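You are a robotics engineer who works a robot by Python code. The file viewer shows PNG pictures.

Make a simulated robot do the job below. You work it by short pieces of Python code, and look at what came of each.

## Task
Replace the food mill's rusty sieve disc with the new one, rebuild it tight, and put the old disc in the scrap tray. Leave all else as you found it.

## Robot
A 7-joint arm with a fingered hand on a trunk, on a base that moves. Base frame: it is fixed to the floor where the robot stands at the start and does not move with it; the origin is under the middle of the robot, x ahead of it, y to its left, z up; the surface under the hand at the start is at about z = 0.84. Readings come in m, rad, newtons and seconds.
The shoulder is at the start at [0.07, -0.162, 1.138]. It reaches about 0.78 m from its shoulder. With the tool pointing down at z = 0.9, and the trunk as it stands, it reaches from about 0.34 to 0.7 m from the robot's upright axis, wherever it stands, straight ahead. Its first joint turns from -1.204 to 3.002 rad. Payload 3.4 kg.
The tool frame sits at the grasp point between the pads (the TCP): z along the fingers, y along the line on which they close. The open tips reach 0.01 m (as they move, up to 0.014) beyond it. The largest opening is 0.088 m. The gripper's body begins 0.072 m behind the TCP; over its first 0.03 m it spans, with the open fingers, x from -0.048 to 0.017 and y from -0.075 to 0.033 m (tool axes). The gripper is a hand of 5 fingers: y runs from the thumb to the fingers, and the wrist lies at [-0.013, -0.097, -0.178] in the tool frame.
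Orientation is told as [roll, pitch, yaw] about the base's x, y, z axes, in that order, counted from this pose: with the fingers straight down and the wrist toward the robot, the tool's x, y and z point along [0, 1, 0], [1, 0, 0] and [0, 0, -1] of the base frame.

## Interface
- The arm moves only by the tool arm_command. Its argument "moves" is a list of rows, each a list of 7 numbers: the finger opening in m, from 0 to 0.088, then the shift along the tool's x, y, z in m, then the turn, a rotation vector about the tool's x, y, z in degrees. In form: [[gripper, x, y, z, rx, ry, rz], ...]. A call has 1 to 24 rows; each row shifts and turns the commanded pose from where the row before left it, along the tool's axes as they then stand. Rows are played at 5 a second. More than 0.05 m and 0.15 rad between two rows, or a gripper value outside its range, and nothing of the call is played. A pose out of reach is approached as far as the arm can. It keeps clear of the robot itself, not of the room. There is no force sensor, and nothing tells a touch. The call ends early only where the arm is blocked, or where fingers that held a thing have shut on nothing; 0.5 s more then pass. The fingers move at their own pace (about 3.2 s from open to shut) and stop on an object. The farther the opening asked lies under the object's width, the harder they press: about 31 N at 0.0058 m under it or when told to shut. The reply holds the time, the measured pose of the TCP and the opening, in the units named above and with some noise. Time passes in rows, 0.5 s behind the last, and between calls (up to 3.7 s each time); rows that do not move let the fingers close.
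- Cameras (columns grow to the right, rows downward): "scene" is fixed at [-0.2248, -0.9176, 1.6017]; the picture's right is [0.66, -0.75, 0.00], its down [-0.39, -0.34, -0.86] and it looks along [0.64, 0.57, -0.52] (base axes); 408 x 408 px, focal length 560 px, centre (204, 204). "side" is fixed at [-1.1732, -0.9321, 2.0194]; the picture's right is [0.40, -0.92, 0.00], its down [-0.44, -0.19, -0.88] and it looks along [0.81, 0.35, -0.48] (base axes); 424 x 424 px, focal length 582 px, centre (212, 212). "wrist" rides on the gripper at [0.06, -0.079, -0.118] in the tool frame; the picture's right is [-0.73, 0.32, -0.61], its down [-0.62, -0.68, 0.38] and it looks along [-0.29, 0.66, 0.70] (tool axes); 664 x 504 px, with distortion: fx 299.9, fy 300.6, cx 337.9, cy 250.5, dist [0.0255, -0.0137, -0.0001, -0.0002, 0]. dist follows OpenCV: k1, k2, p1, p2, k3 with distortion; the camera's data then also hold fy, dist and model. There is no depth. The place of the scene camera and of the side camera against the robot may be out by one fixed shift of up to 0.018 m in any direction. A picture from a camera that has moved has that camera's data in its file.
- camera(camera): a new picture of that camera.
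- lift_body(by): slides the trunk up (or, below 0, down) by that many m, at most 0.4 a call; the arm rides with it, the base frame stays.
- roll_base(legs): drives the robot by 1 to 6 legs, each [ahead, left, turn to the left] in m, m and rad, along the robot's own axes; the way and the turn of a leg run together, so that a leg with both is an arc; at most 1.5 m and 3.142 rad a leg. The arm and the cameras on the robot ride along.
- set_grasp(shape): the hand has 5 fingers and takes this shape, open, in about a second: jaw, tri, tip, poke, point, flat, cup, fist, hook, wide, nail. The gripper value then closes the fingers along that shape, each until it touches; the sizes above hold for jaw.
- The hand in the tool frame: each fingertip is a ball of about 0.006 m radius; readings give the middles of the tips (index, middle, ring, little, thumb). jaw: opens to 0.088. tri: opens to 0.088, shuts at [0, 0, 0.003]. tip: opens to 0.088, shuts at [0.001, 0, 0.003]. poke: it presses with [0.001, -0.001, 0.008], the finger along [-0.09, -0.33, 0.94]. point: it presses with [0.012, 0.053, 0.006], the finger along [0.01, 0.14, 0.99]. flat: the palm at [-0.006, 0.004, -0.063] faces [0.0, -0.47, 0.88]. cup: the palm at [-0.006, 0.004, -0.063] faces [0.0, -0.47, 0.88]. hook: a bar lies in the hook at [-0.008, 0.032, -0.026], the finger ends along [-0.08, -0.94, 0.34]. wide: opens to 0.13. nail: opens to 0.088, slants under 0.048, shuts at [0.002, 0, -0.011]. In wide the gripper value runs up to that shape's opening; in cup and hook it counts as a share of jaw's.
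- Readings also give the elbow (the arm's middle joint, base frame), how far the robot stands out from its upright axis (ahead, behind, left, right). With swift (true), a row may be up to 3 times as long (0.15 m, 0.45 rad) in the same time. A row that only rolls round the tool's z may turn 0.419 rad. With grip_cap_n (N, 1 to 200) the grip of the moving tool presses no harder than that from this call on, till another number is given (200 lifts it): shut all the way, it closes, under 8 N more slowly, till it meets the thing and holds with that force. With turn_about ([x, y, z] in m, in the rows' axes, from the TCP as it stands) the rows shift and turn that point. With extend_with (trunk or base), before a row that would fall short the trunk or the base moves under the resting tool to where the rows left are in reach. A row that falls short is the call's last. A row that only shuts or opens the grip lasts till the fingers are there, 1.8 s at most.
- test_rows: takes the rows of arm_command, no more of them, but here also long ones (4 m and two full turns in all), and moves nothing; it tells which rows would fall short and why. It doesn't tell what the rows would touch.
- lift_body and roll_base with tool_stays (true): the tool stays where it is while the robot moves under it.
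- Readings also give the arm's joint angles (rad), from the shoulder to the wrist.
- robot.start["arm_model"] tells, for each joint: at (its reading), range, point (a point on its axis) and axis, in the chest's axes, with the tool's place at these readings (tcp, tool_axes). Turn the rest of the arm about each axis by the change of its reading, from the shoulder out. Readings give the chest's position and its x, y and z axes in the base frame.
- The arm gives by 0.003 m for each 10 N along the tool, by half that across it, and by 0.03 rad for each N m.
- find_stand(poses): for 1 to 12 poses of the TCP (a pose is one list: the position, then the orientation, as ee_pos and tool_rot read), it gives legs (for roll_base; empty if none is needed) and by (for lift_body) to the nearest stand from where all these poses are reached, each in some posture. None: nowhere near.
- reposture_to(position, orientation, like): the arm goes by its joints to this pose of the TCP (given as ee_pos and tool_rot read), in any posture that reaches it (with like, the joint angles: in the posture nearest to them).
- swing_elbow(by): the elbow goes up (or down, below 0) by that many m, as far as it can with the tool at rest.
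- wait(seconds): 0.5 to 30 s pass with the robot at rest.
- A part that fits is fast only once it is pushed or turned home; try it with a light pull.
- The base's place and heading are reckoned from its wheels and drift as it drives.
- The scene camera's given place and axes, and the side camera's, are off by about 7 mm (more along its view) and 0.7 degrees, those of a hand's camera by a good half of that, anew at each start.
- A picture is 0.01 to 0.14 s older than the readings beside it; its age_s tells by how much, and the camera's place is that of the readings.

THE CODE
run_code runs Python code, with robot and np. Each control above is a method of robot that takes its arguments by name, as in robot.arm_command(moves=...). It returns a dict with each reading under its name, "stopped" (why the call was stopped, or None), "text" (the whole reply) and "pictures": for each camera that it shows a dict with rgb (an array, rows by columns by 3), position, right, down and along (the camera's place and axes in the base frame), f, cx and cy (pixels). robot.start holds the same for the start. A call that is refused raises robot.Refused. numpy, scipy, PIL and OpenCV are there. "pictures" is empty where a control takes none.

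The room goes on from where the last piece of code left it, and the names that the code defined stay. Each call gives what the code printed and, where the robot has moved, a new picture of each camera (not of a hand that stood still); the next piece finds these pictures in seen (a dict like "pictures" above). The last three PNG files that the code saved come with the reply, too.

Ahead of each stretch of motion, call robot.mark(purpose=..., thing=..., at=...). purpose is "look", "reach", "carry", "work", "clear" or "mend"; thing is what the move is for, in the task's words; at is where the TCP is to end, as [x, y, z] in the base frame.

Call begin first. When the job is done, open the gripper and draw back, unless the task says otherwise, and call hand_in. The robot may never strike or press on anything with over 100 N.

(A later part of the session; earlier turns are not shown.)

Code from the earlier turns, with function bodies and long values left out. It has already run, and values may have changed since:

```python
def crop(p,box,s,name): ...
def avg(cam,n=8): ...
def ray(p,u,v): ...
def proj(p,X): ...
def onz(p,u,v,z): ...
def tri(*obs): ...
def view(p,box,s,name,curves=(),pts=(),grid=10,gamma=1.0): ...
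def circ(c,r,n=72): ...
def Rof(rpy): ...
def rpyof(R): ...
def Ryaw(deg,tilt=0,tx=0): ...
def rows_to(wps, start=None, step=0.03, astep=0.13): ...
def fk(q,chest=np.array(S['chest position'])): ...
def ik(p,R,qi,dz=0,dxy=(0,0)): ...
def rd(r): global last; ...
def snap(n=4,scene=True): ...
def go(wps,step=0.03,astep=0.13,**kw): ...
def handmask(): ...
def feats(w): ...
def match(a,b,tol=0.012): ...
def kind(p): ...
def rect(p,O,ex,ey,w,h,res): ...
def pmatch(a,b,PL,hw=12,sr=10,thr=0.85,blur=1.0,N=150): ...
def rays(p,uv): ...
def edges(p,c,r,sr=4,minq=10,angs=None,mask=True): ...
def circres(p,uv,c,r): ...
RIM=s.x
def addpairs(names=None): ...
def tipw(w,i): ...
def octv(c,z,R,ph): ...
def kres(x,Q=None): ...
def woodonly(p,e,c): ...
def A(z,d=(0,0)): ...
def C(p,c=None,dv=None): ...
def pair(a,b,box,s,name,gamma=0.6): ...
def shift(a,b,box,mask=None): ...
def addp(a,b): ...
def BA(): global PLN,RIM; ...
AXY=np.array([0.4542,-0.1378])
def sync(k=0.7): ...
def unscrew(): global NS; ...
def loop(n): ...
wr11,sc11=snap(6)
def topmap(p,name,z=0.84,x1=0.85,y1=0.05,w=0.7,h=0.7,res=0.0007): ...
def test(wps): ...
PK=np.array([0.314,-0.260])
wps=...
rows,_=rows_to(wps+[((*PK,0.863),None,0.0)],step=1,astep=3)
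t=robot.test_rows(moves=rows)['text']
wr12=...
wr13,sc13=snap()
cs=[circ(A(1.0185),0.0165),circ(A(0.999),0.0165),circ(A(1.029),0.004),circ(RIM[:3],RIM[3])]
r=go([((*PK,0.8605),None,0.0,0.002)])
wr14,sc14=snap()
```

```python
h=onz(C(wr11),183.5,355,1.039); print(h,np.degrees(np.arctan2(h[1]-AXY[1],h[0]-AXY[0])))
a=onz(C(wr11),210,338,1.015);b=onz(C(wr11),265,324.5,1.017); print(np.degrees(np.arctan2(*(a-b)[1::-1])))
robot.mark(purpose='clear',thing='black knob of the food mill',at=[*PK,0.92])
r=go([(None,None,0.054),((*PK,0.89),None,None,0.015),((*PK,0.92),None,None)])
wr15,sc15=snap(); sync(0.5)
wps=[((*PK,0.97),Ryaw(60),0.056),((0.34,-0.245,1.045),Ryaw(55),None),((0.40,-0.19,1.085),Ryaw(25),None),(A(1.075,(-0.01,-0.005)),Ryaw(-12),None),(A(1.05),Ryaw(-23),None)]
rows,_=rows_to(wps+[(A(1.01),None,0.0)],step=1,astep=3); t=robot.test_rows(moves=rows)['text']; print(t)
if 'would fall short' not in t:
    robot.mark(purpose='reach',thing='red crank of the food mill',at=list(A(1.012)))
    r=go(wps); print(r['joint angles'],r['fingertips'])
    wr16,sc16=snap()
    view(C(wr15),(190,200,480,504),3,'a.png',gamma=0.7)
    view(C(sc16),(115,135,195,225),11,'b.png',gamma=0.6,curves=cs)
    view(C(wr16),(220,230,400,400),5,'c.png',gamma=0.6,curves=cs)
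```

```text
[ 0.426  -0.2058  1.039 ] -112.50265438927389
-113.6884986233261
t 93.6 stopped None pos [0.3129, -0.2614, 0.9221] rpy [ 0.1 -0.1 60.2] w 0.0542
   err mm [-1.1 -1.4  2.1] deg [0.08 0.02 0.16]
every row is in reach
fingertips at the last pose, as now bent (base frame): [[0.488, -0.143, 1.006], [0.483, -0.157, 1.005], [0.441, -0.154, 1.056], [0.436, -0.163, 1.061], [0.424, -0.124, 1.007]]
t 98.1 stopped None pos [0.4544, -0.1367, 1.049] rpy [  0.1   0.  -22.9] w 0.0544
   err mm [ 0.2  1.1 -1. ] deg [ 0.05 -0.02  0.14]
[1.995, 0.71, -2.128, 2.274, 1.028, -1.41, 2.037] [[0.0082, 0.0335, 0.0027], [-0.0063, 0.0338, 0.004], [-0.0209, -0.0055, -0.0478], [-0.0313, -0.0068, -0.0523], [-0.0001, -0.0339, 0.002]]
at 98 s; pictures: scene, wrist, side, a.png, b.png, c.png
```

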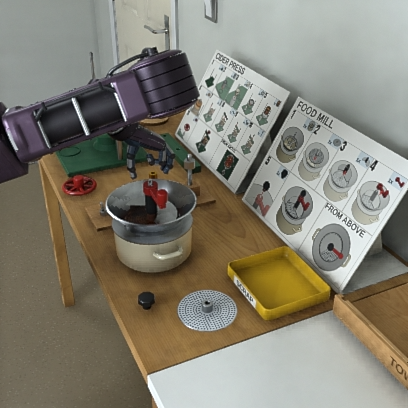

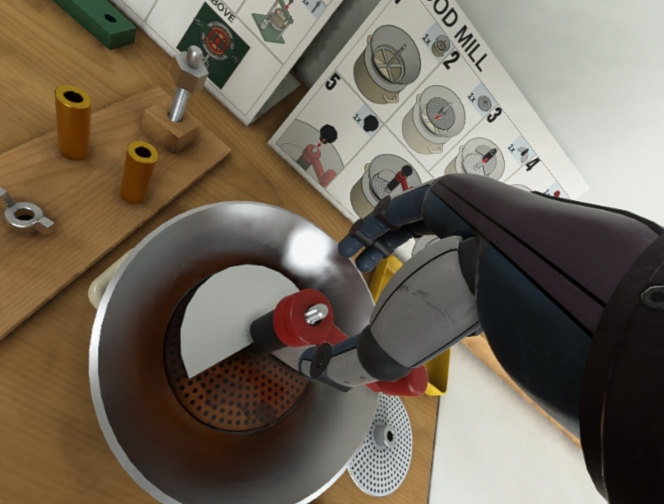

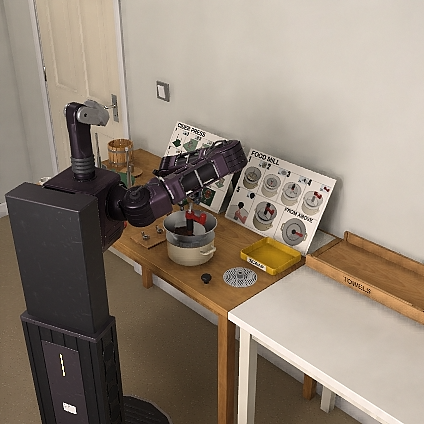

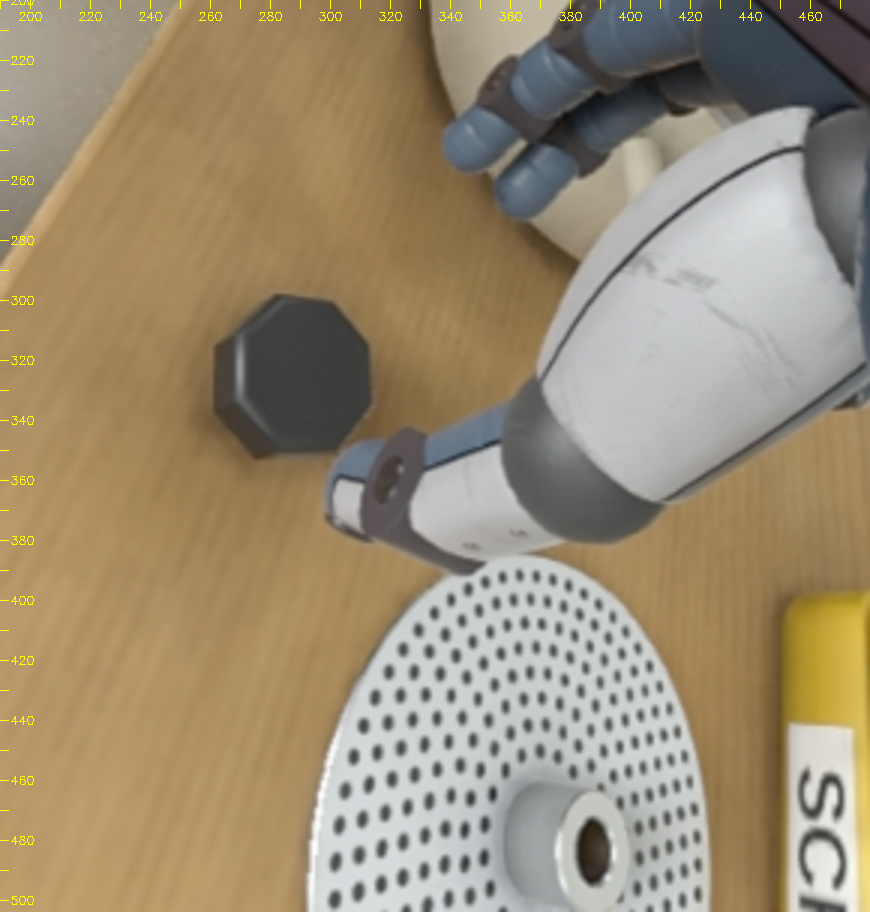

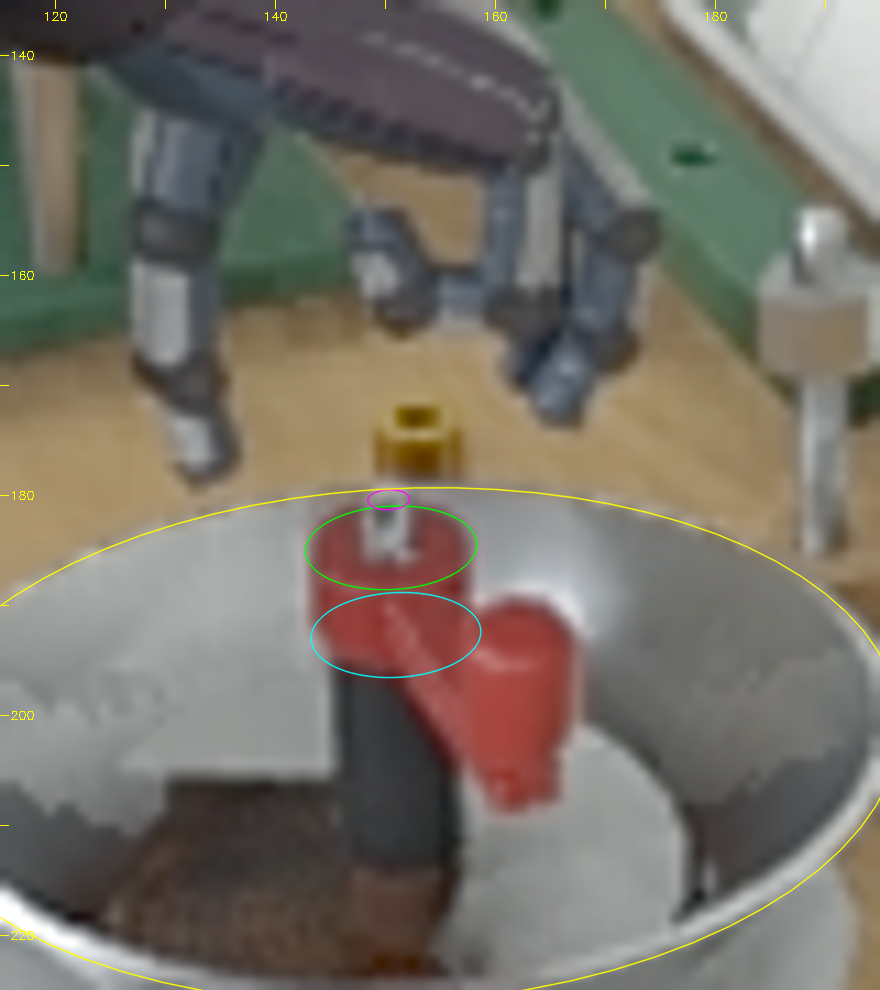

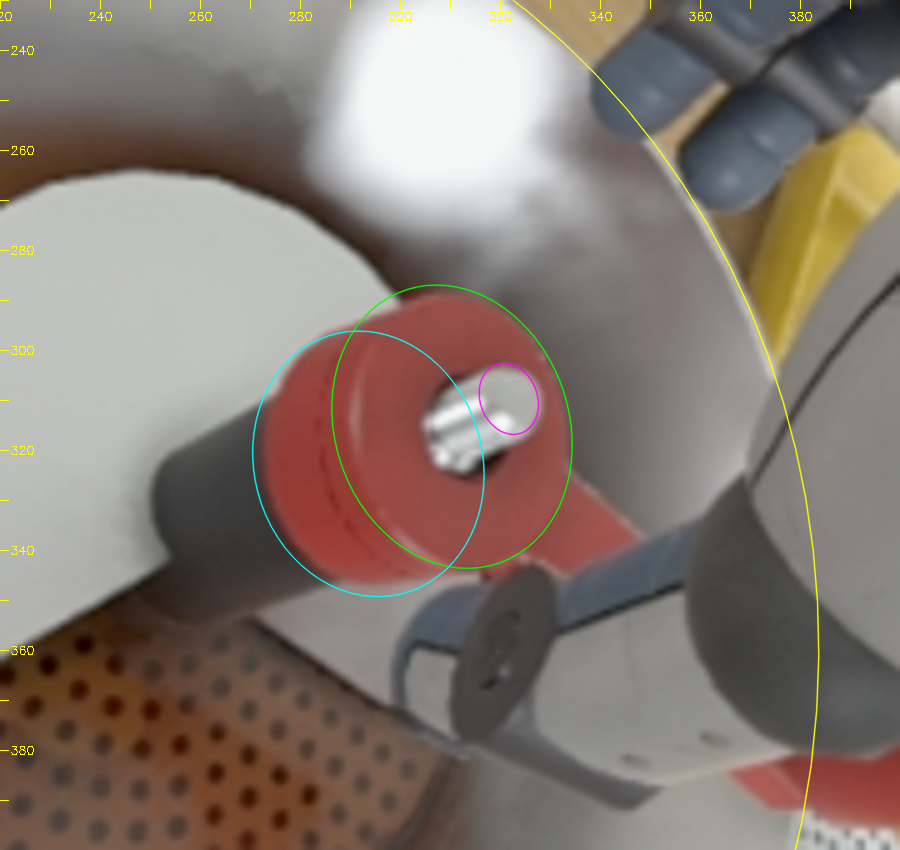

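```python
sync(0.6)
r=go([(A(1.012),Ryaw(-23),0.048,0.013),(None,None,0.0)],grip_cap_n=28); print(r['fingertips'])
wr17,sc17=snap()
robot.mark(purpose='carry',thing='red crank of the food mill',at=[0.285,-0.32,0.853])
r=go([(A(1.024),None,0.0,0.004)]); print(r['fingertips'])
wr18,sc18=snap()
pair(wr17,wr18,(240,230,400,390),4,'a.png'); pair(sc17,sc18,(120,155,185,230),9,'b.png')
```

```text
t 100.8 stopped None pos [0.4528, -0.1398, 1.0101] rpy [ -0.1   0.1 -22.9] w 0.0174
   err mm [-1.4 -2.  -1.9] deg [-0.01  0.13  0.14]
[[0.0088, 0.0146, 0.0033], [-0.0102, 0.0122, 0.0018], [-0.0212, -0.006, -0.0502], [-0.0293, -0.0066, -0.055], [-0.0045, -0.0156, 0.0021]]
t 102.2 stopped None pos [0.4524, -0.1418, 1.0222] rpy [ -0.3   0.2 -23. ] w 0.0159
   err mm [-1.8 -4.  -1.8] deg [-0.2   0.27 -0.03]
[[0.0049, 0.0186, 0.003], [-0.0087, 0.009, 0.0026], [-0.0207, -0.0038, -0.0548], [-0.0311, -0.0051, -0.0588], [0.0065, -0.0155, 0.0021]]
at 102 s; pictures: scene, wrist, side, a.png, b.png
```

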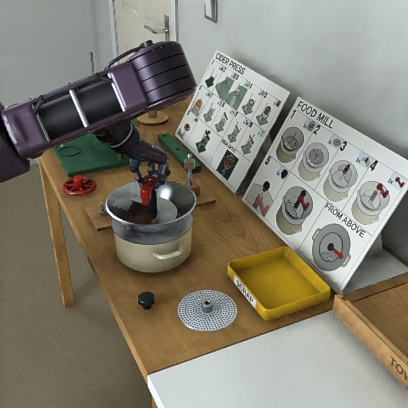

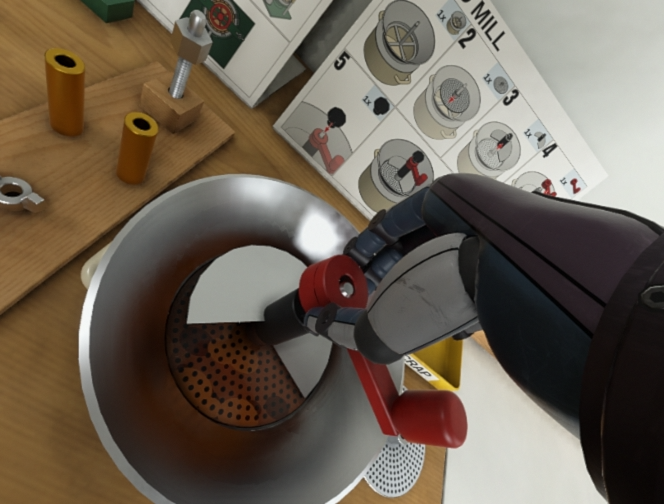

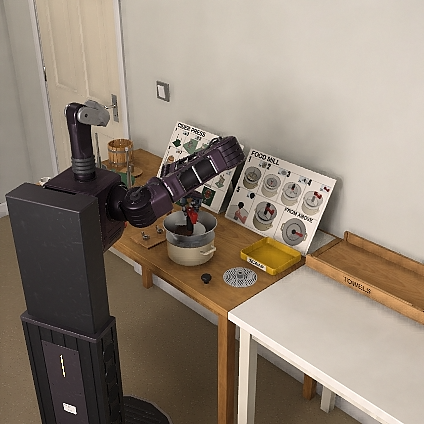

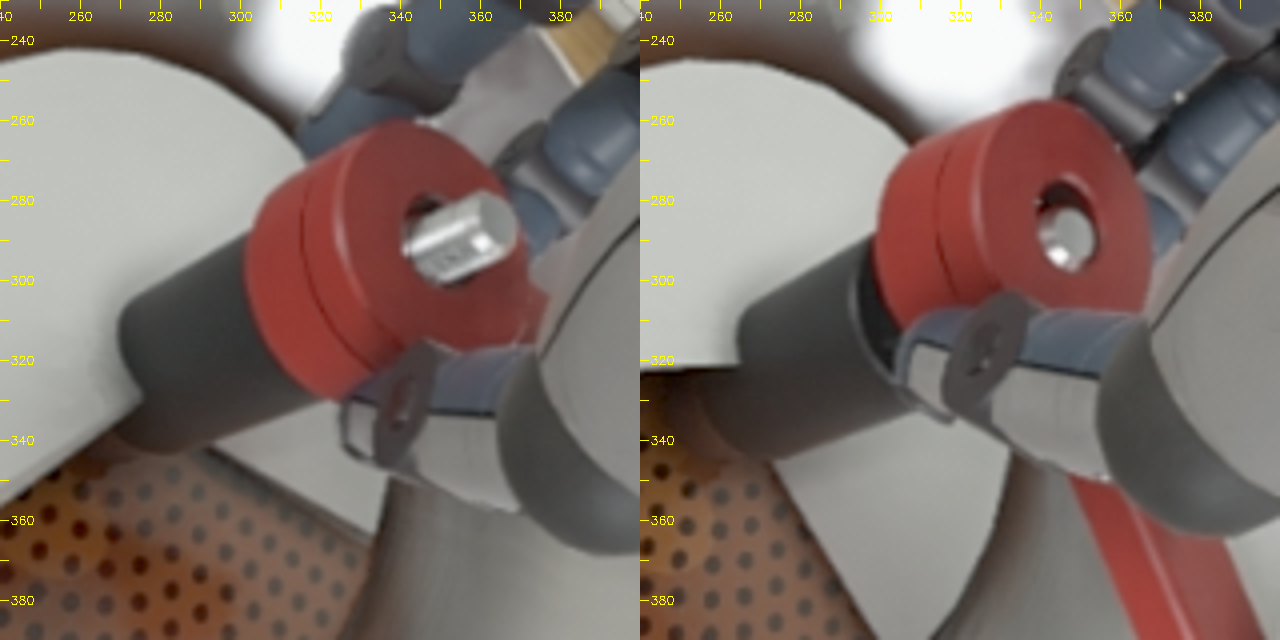

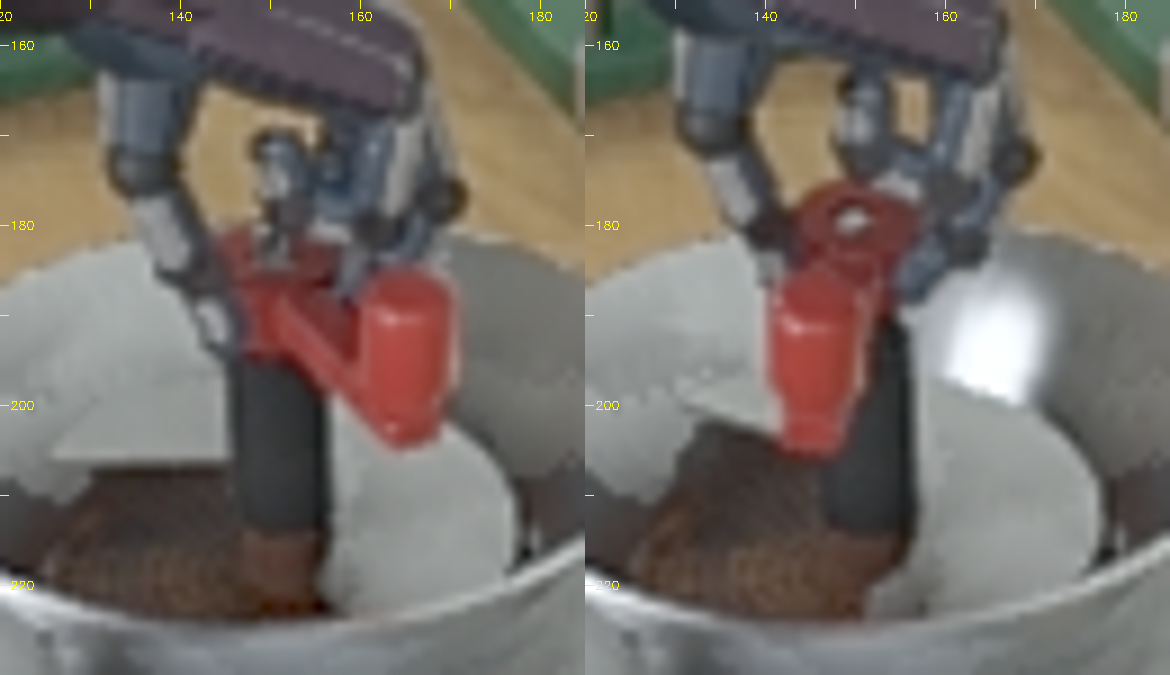

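```python
r=go([(None,None,0.0),(None,None,0.0)],grip_cap_n=12); print(r['fingertips'],r['joint angles'])
wr19,sc19=snap()
pair(wr18,wr19,(260,220,480,460),3,'a.png'); pair(sc18,sc19,(120,155,185,230),9,'b.png')
```

```text
t 103.0 stopped None pos [0.4542, -0.1385, 1.023] rpy [  0.    0.1 -22.9] w 0.0162
   err mm [ 0.  -0.7 -1. ] deg [0.04 0.11 0.08]
[[0.0083, 0.0156, 0.0028], [-0.0076, 0.013, 0.003], [-0.0207, -0.0038, -0.0548], [-0.0311, -0.0051, -0.0588], [-0.0041, -0.0175, 0.002]] [2.025, 0.644, -2.279, 2.264, 0.965, -1.312, 2.142]
at 103 s; pictures: scene, wrist, side, a.png, b.png
```

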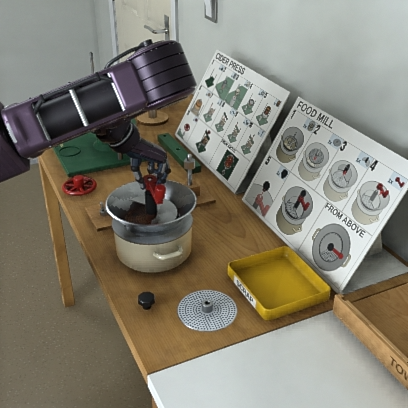

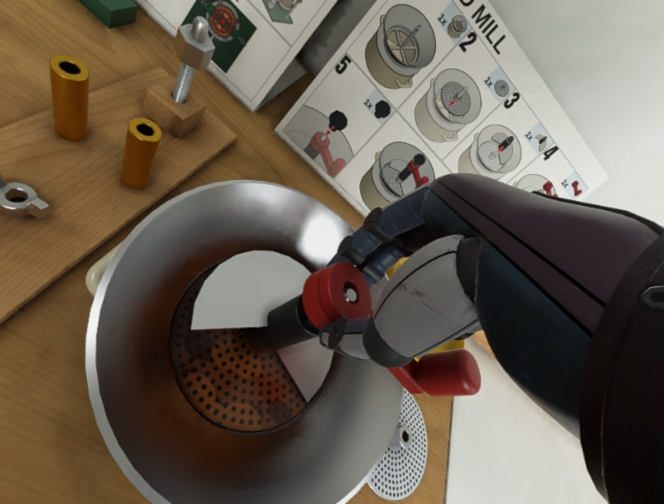

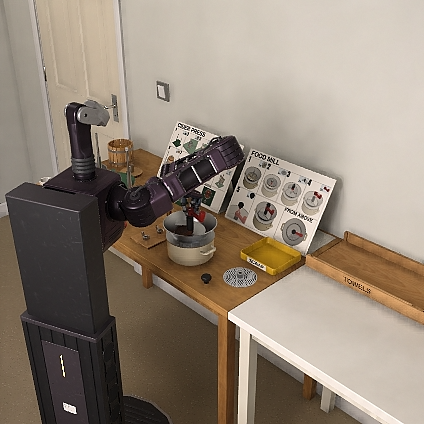

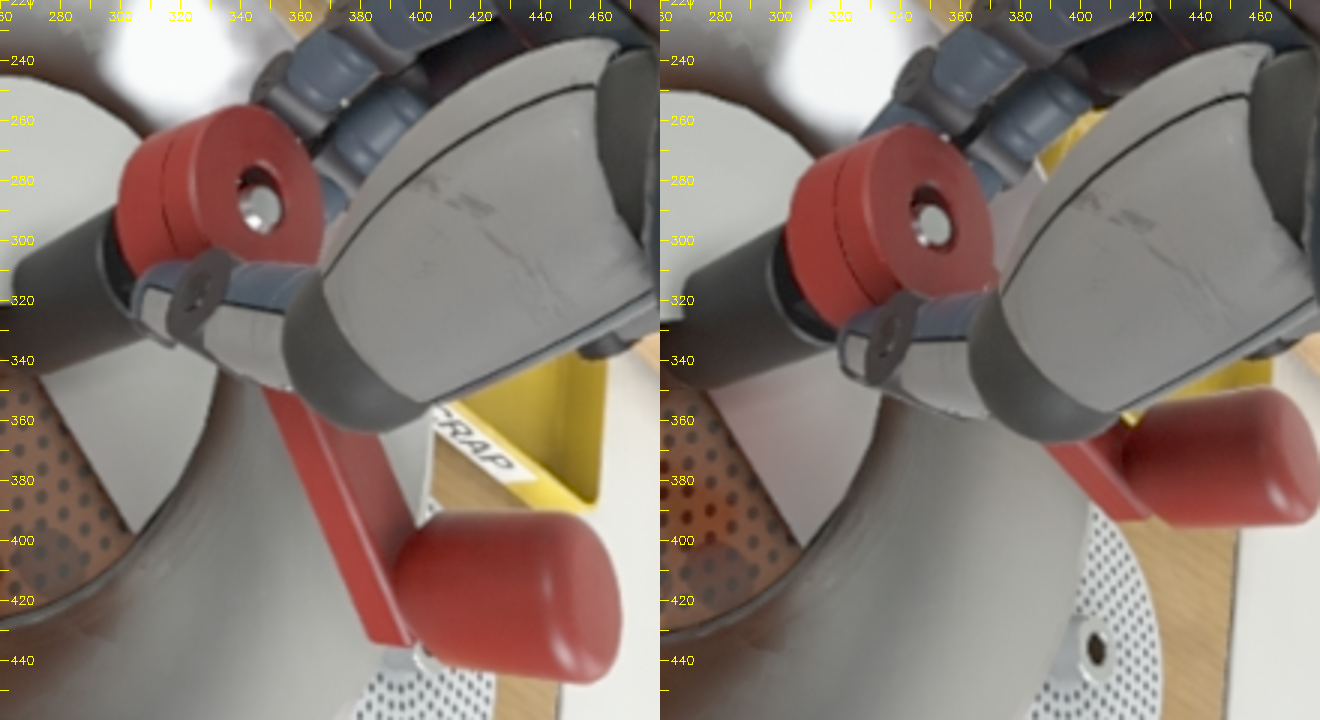

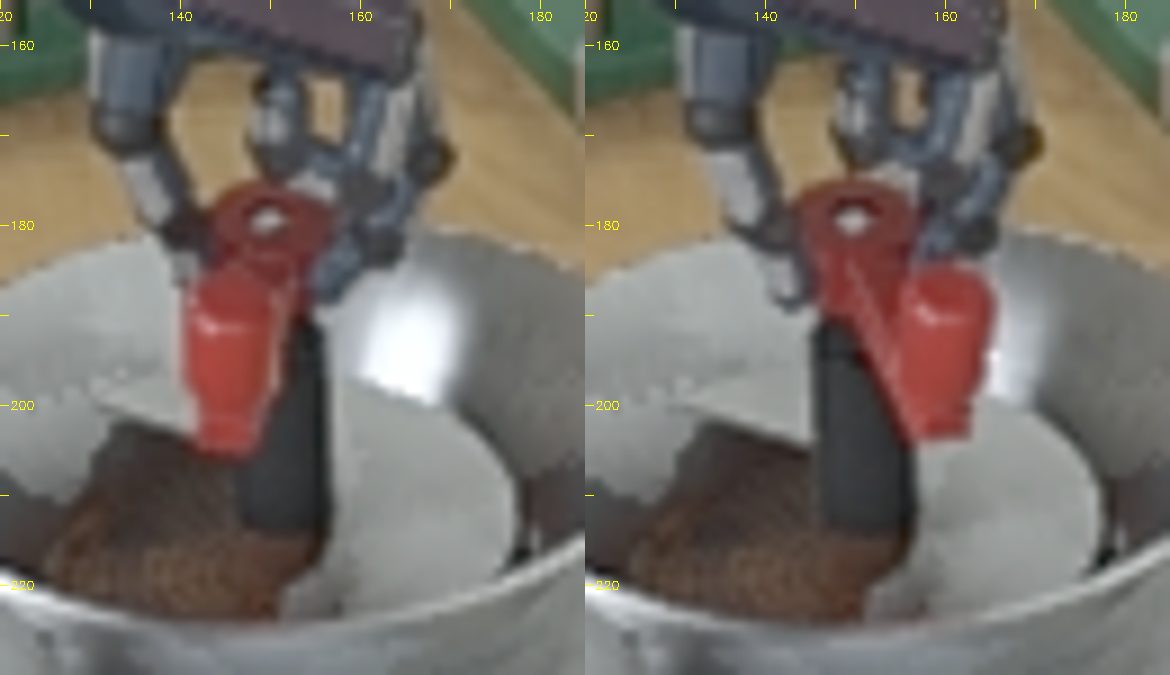

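```python
PC=np.array([0.287,-0.320])
wps=[((0.425,-0.22,1.05),Ryaw(-5),0.0),((0.37,-0.30,1.01),Ryaw(5),0.0),((0.31,-0.325,0.94),Ryaw(5),0.0),((*PC,0.885),Ryaw(5),0.0,0.02)]
rows,_=rows_to([(A(1.05),None,0.0)]+wps+[((*PC,0.85),None,0.0)],step=1,astep=3); t=robot.test_rows(moves=rows)['text']; print(t)
r=go([(A(1.036),None,0.0,0.006),(A(1.052),None,0.0,0.008)]); print(r['fingertips'])
wr20,sc20=snap()
pair(wr19,wr20,(240,220,480,460),3,'a.png'); pair(sc19,sc20,(120,145,185,230),9,'b.png')
```

```text
every row is in reach
fingertips at the last pose, as now bent (base frame): [[0.303, -0.311, 0.847], [0.301, -0.326, 0.847], [0.285, -0.342, 0.905], [0.285, -0.352, 0.909], [0.271, -0.326, 0.848]]
t 104.4 stopped None pos [0.4565, -0.1369, 1.0506] rpy [  0.1   0.1 -22.9] w 0.0188
   err mm [ 2.3  0.9 -1.4] deg [0.15 0.06 0.08]
[[0.0067, 0.0177, 0.0037], [-0.0076, 0.013, 0.003], [-0.0207, -0.0038, -0.0548], [-0.0311, -0.0051, -0.0588], [0.0008, -0.0181, 0.0028]]
at 104 s; pictures: scene, wrist, side, a.png, b.png
```

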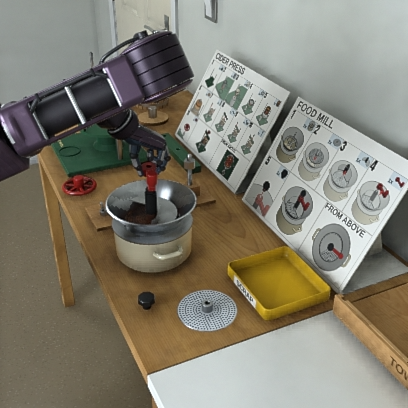

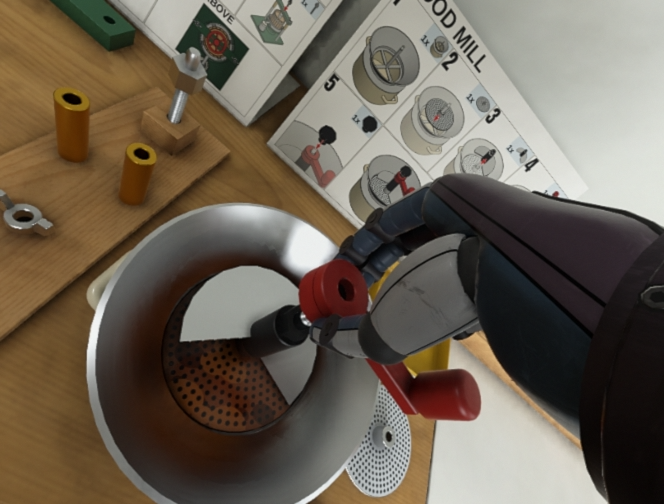

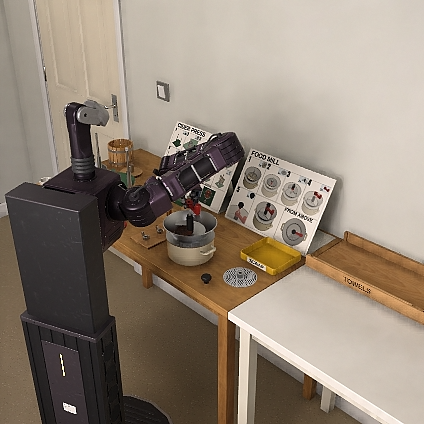

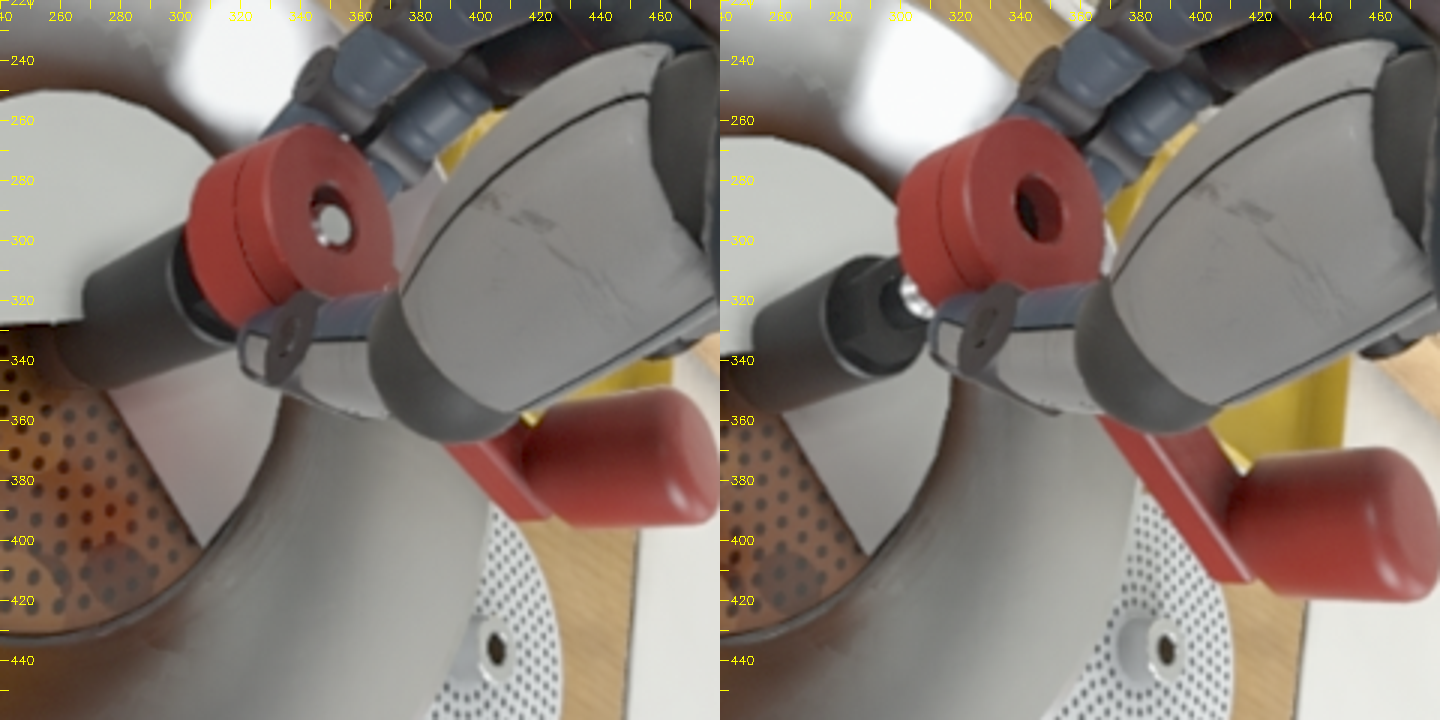

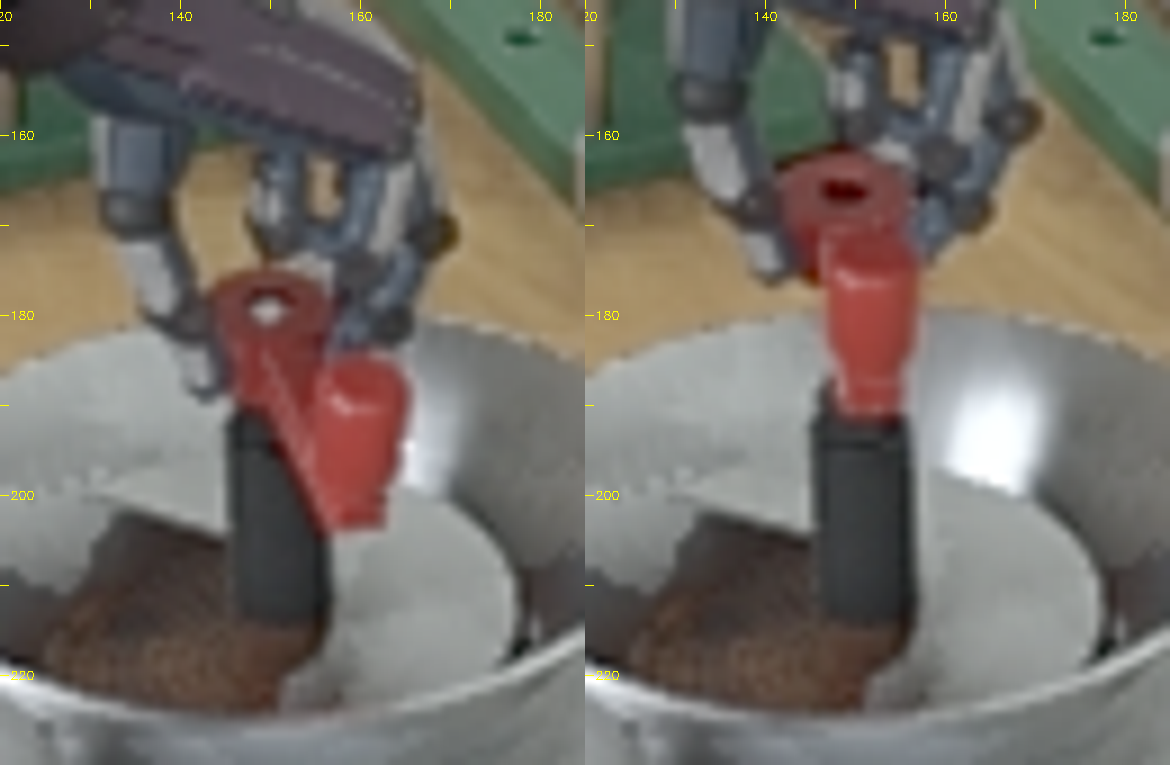

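```python
wps=[((0.425,-0.22,1.05),Ryaw(-3),0.0),((0.37,-0.30,1.01),Ryaw(12),0.0),((0.31,-0.325,0.94),Ryaw(15),0.0),((*PC,0.895),Ryaw(15),0.0,0.025),((*PC,0.866),Ryaw(15),0.0,0.015)]
r=go(wps); print(r['fingertips'],r['joint angles'])
wr21,sc21=snap()
pair(wr20,wr21,(240,220,500,480),3,'a.png')
u,v=proj(C(sc21),(*PC,0.86))[0].astype(int)
view(C(sc21),(u-35,v-45,u+55,v+45),10,'b.png',gamma=0.6)
view(C(wr20),(235,280,335,380),10,'c.png',gamma=0.45)
```

```text
t 108.7 stopped None pos [0.2877, -0.3208, 0.8666] rpy [ 0.   0.  14.8] w 0.0179
   err mm [ 0.7 -0.8  0.6] deg [-0.    0.   -0.22]
[[0.0082, 0.0168, 0.0043], [-0.0076, 0.013, 0.003], [-0.0207, -0.0038, -0.0548], [-0.0311, -0.0051, -0.0588], [0.0008, -0.0181, 0.0028]] [1.58, 1.747, -2.459, 2.241, 0.22, -0.422, 1.038]
at 109 s; pictures: scene, wrist, side, a.png, b.png, c.png
```

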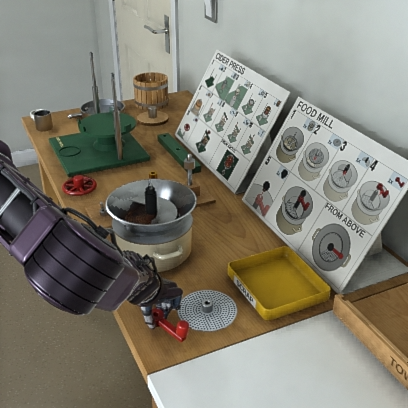

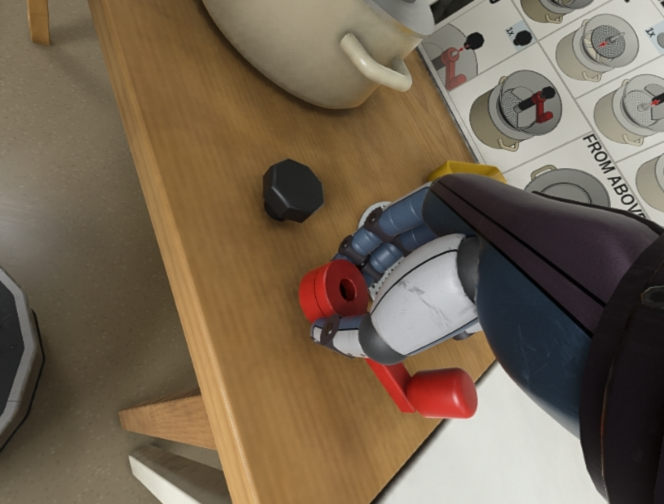

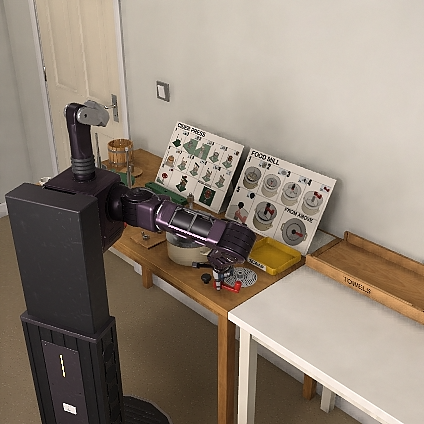

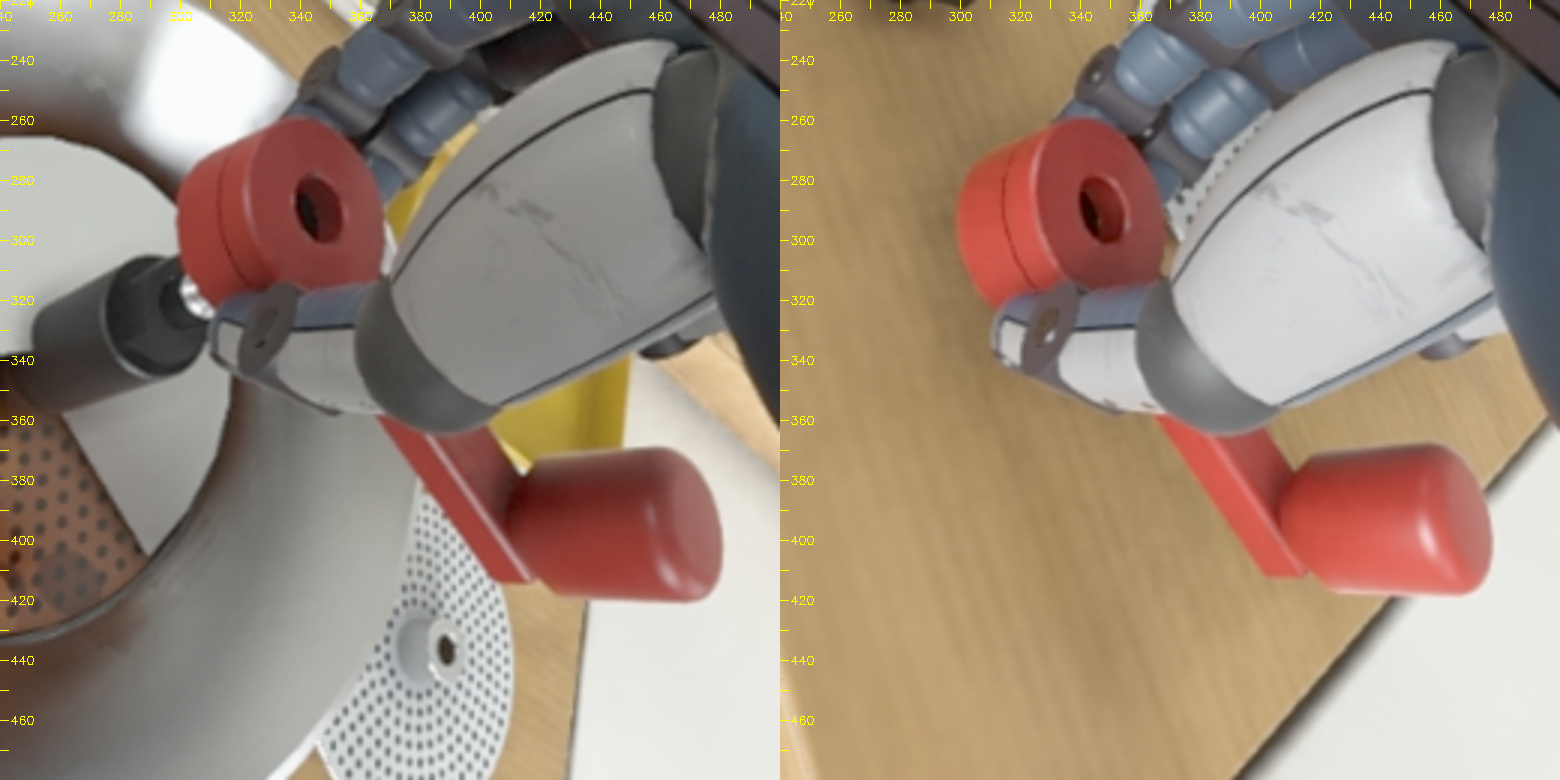

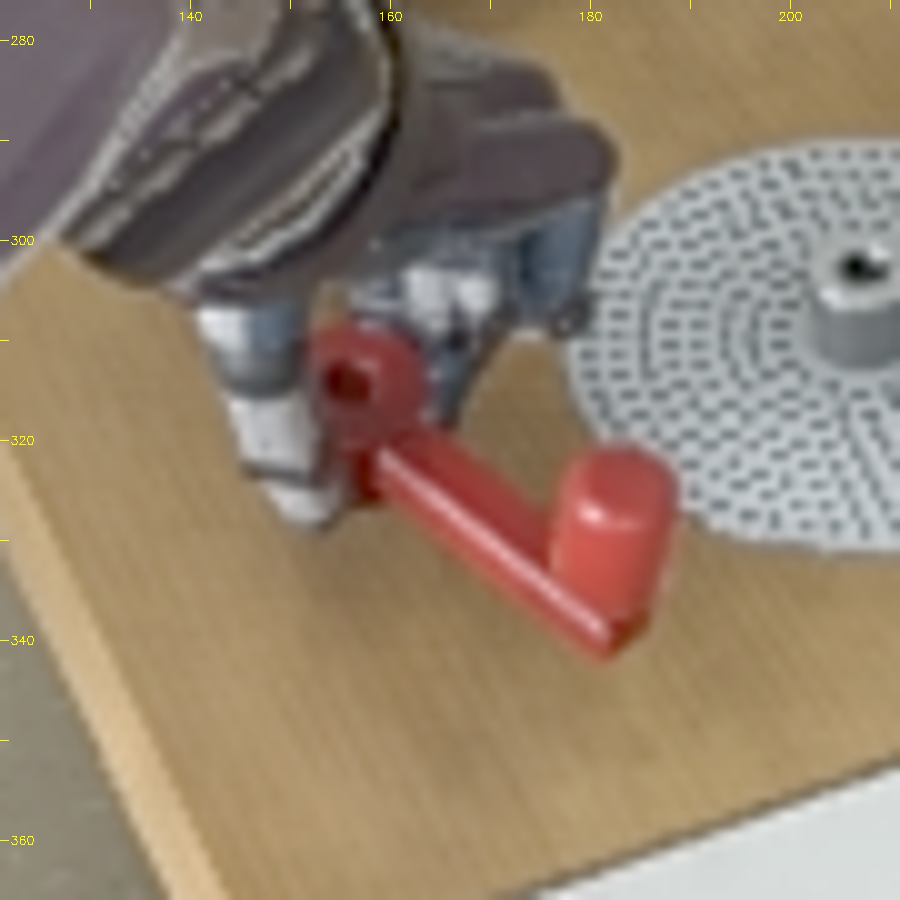

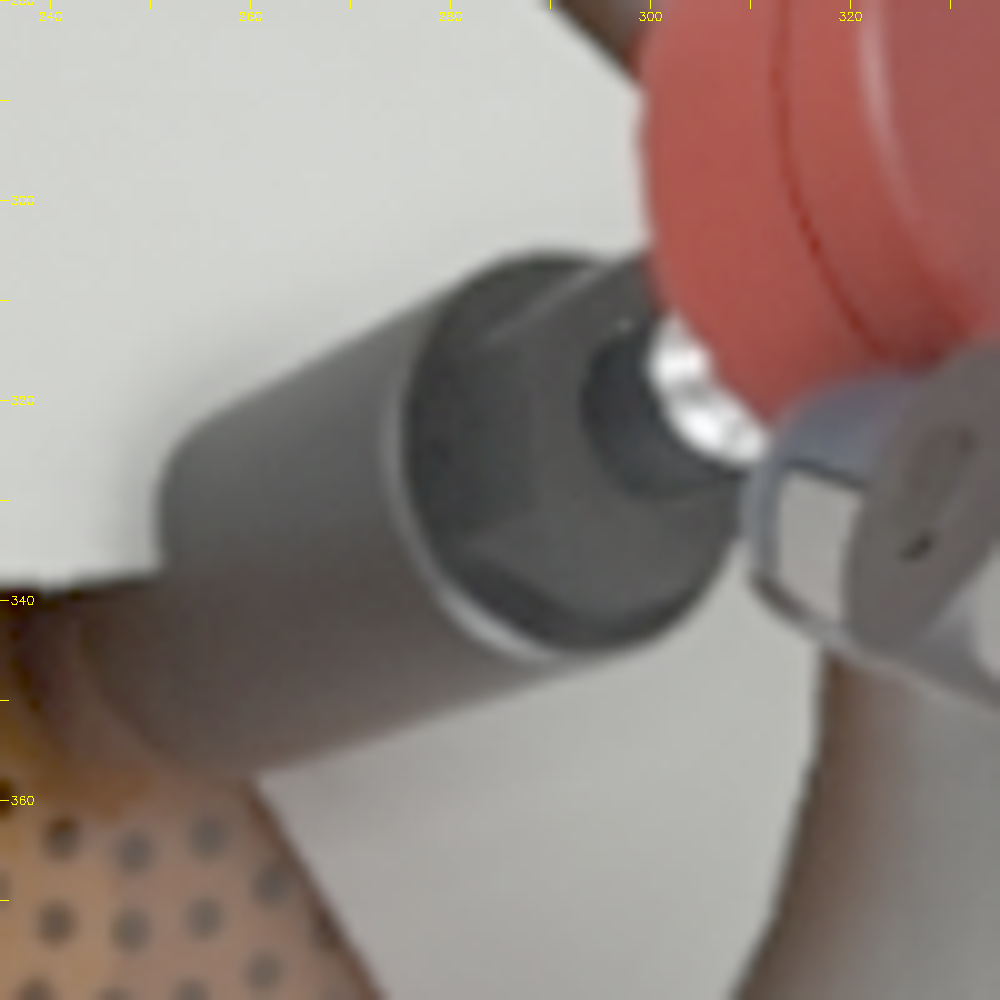

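```python
r=go([((*PC,0.855),None,0.0,0.006),((*PC,0.8505),None,0.0,0.0025)]); print(r['fingertips'])
robot.mark(purpose='clear',thing='red crank of the food mill',at=[*PC,0.91])
r=go([(None,None,0.05),((*PC,0.88),None,None,0.015),((*PC,0.91),None,None)])
wr22,sc22=snap()
view(C(wr22),(200,220,500,504),3.5,'a.png',gamma=0.7)
# blade edge points from the views of it so far
view(C(wr20),(150,250,340,440),5,'b.png',gamma=0.6)
view(C(sc22),(115,170,190,235),13,'c.png',gamma=0.6,curves=[circ(A(0.999),0.012),circ(A(0.95),0.012),circ(A(1.011),0.008),circ(A(0.93),0.06)])
```

```text
t 109.8 stopped None pos [0.287, -0.321, 0.8497] rpy [ 0.1  0.  14.8] w 0.0179
   err mm [ 0.  -1.  -0.8] deg [ 0.11  0.03 -0.22]
[[0.0082, 0.0168, 0.0043], [-0.0064, 0.0124, 0.0031], [-0.0207, -0.0038, -0.0548], [-0.0311, -0.0051, -0.0588], [0.0008, -0.0181, 0.0028]]
t 112.0 stopped None pos [0.2887, -0.3212, 0.9088] rpy [ 0.   0.  14.8] w 0.05
   err mm [ 1.7 -1.2 -1.2] deg [-0.    0.   -0.22]
at 112 s; pictures: scene, wrist, side, a.png, b.png, c.png
```

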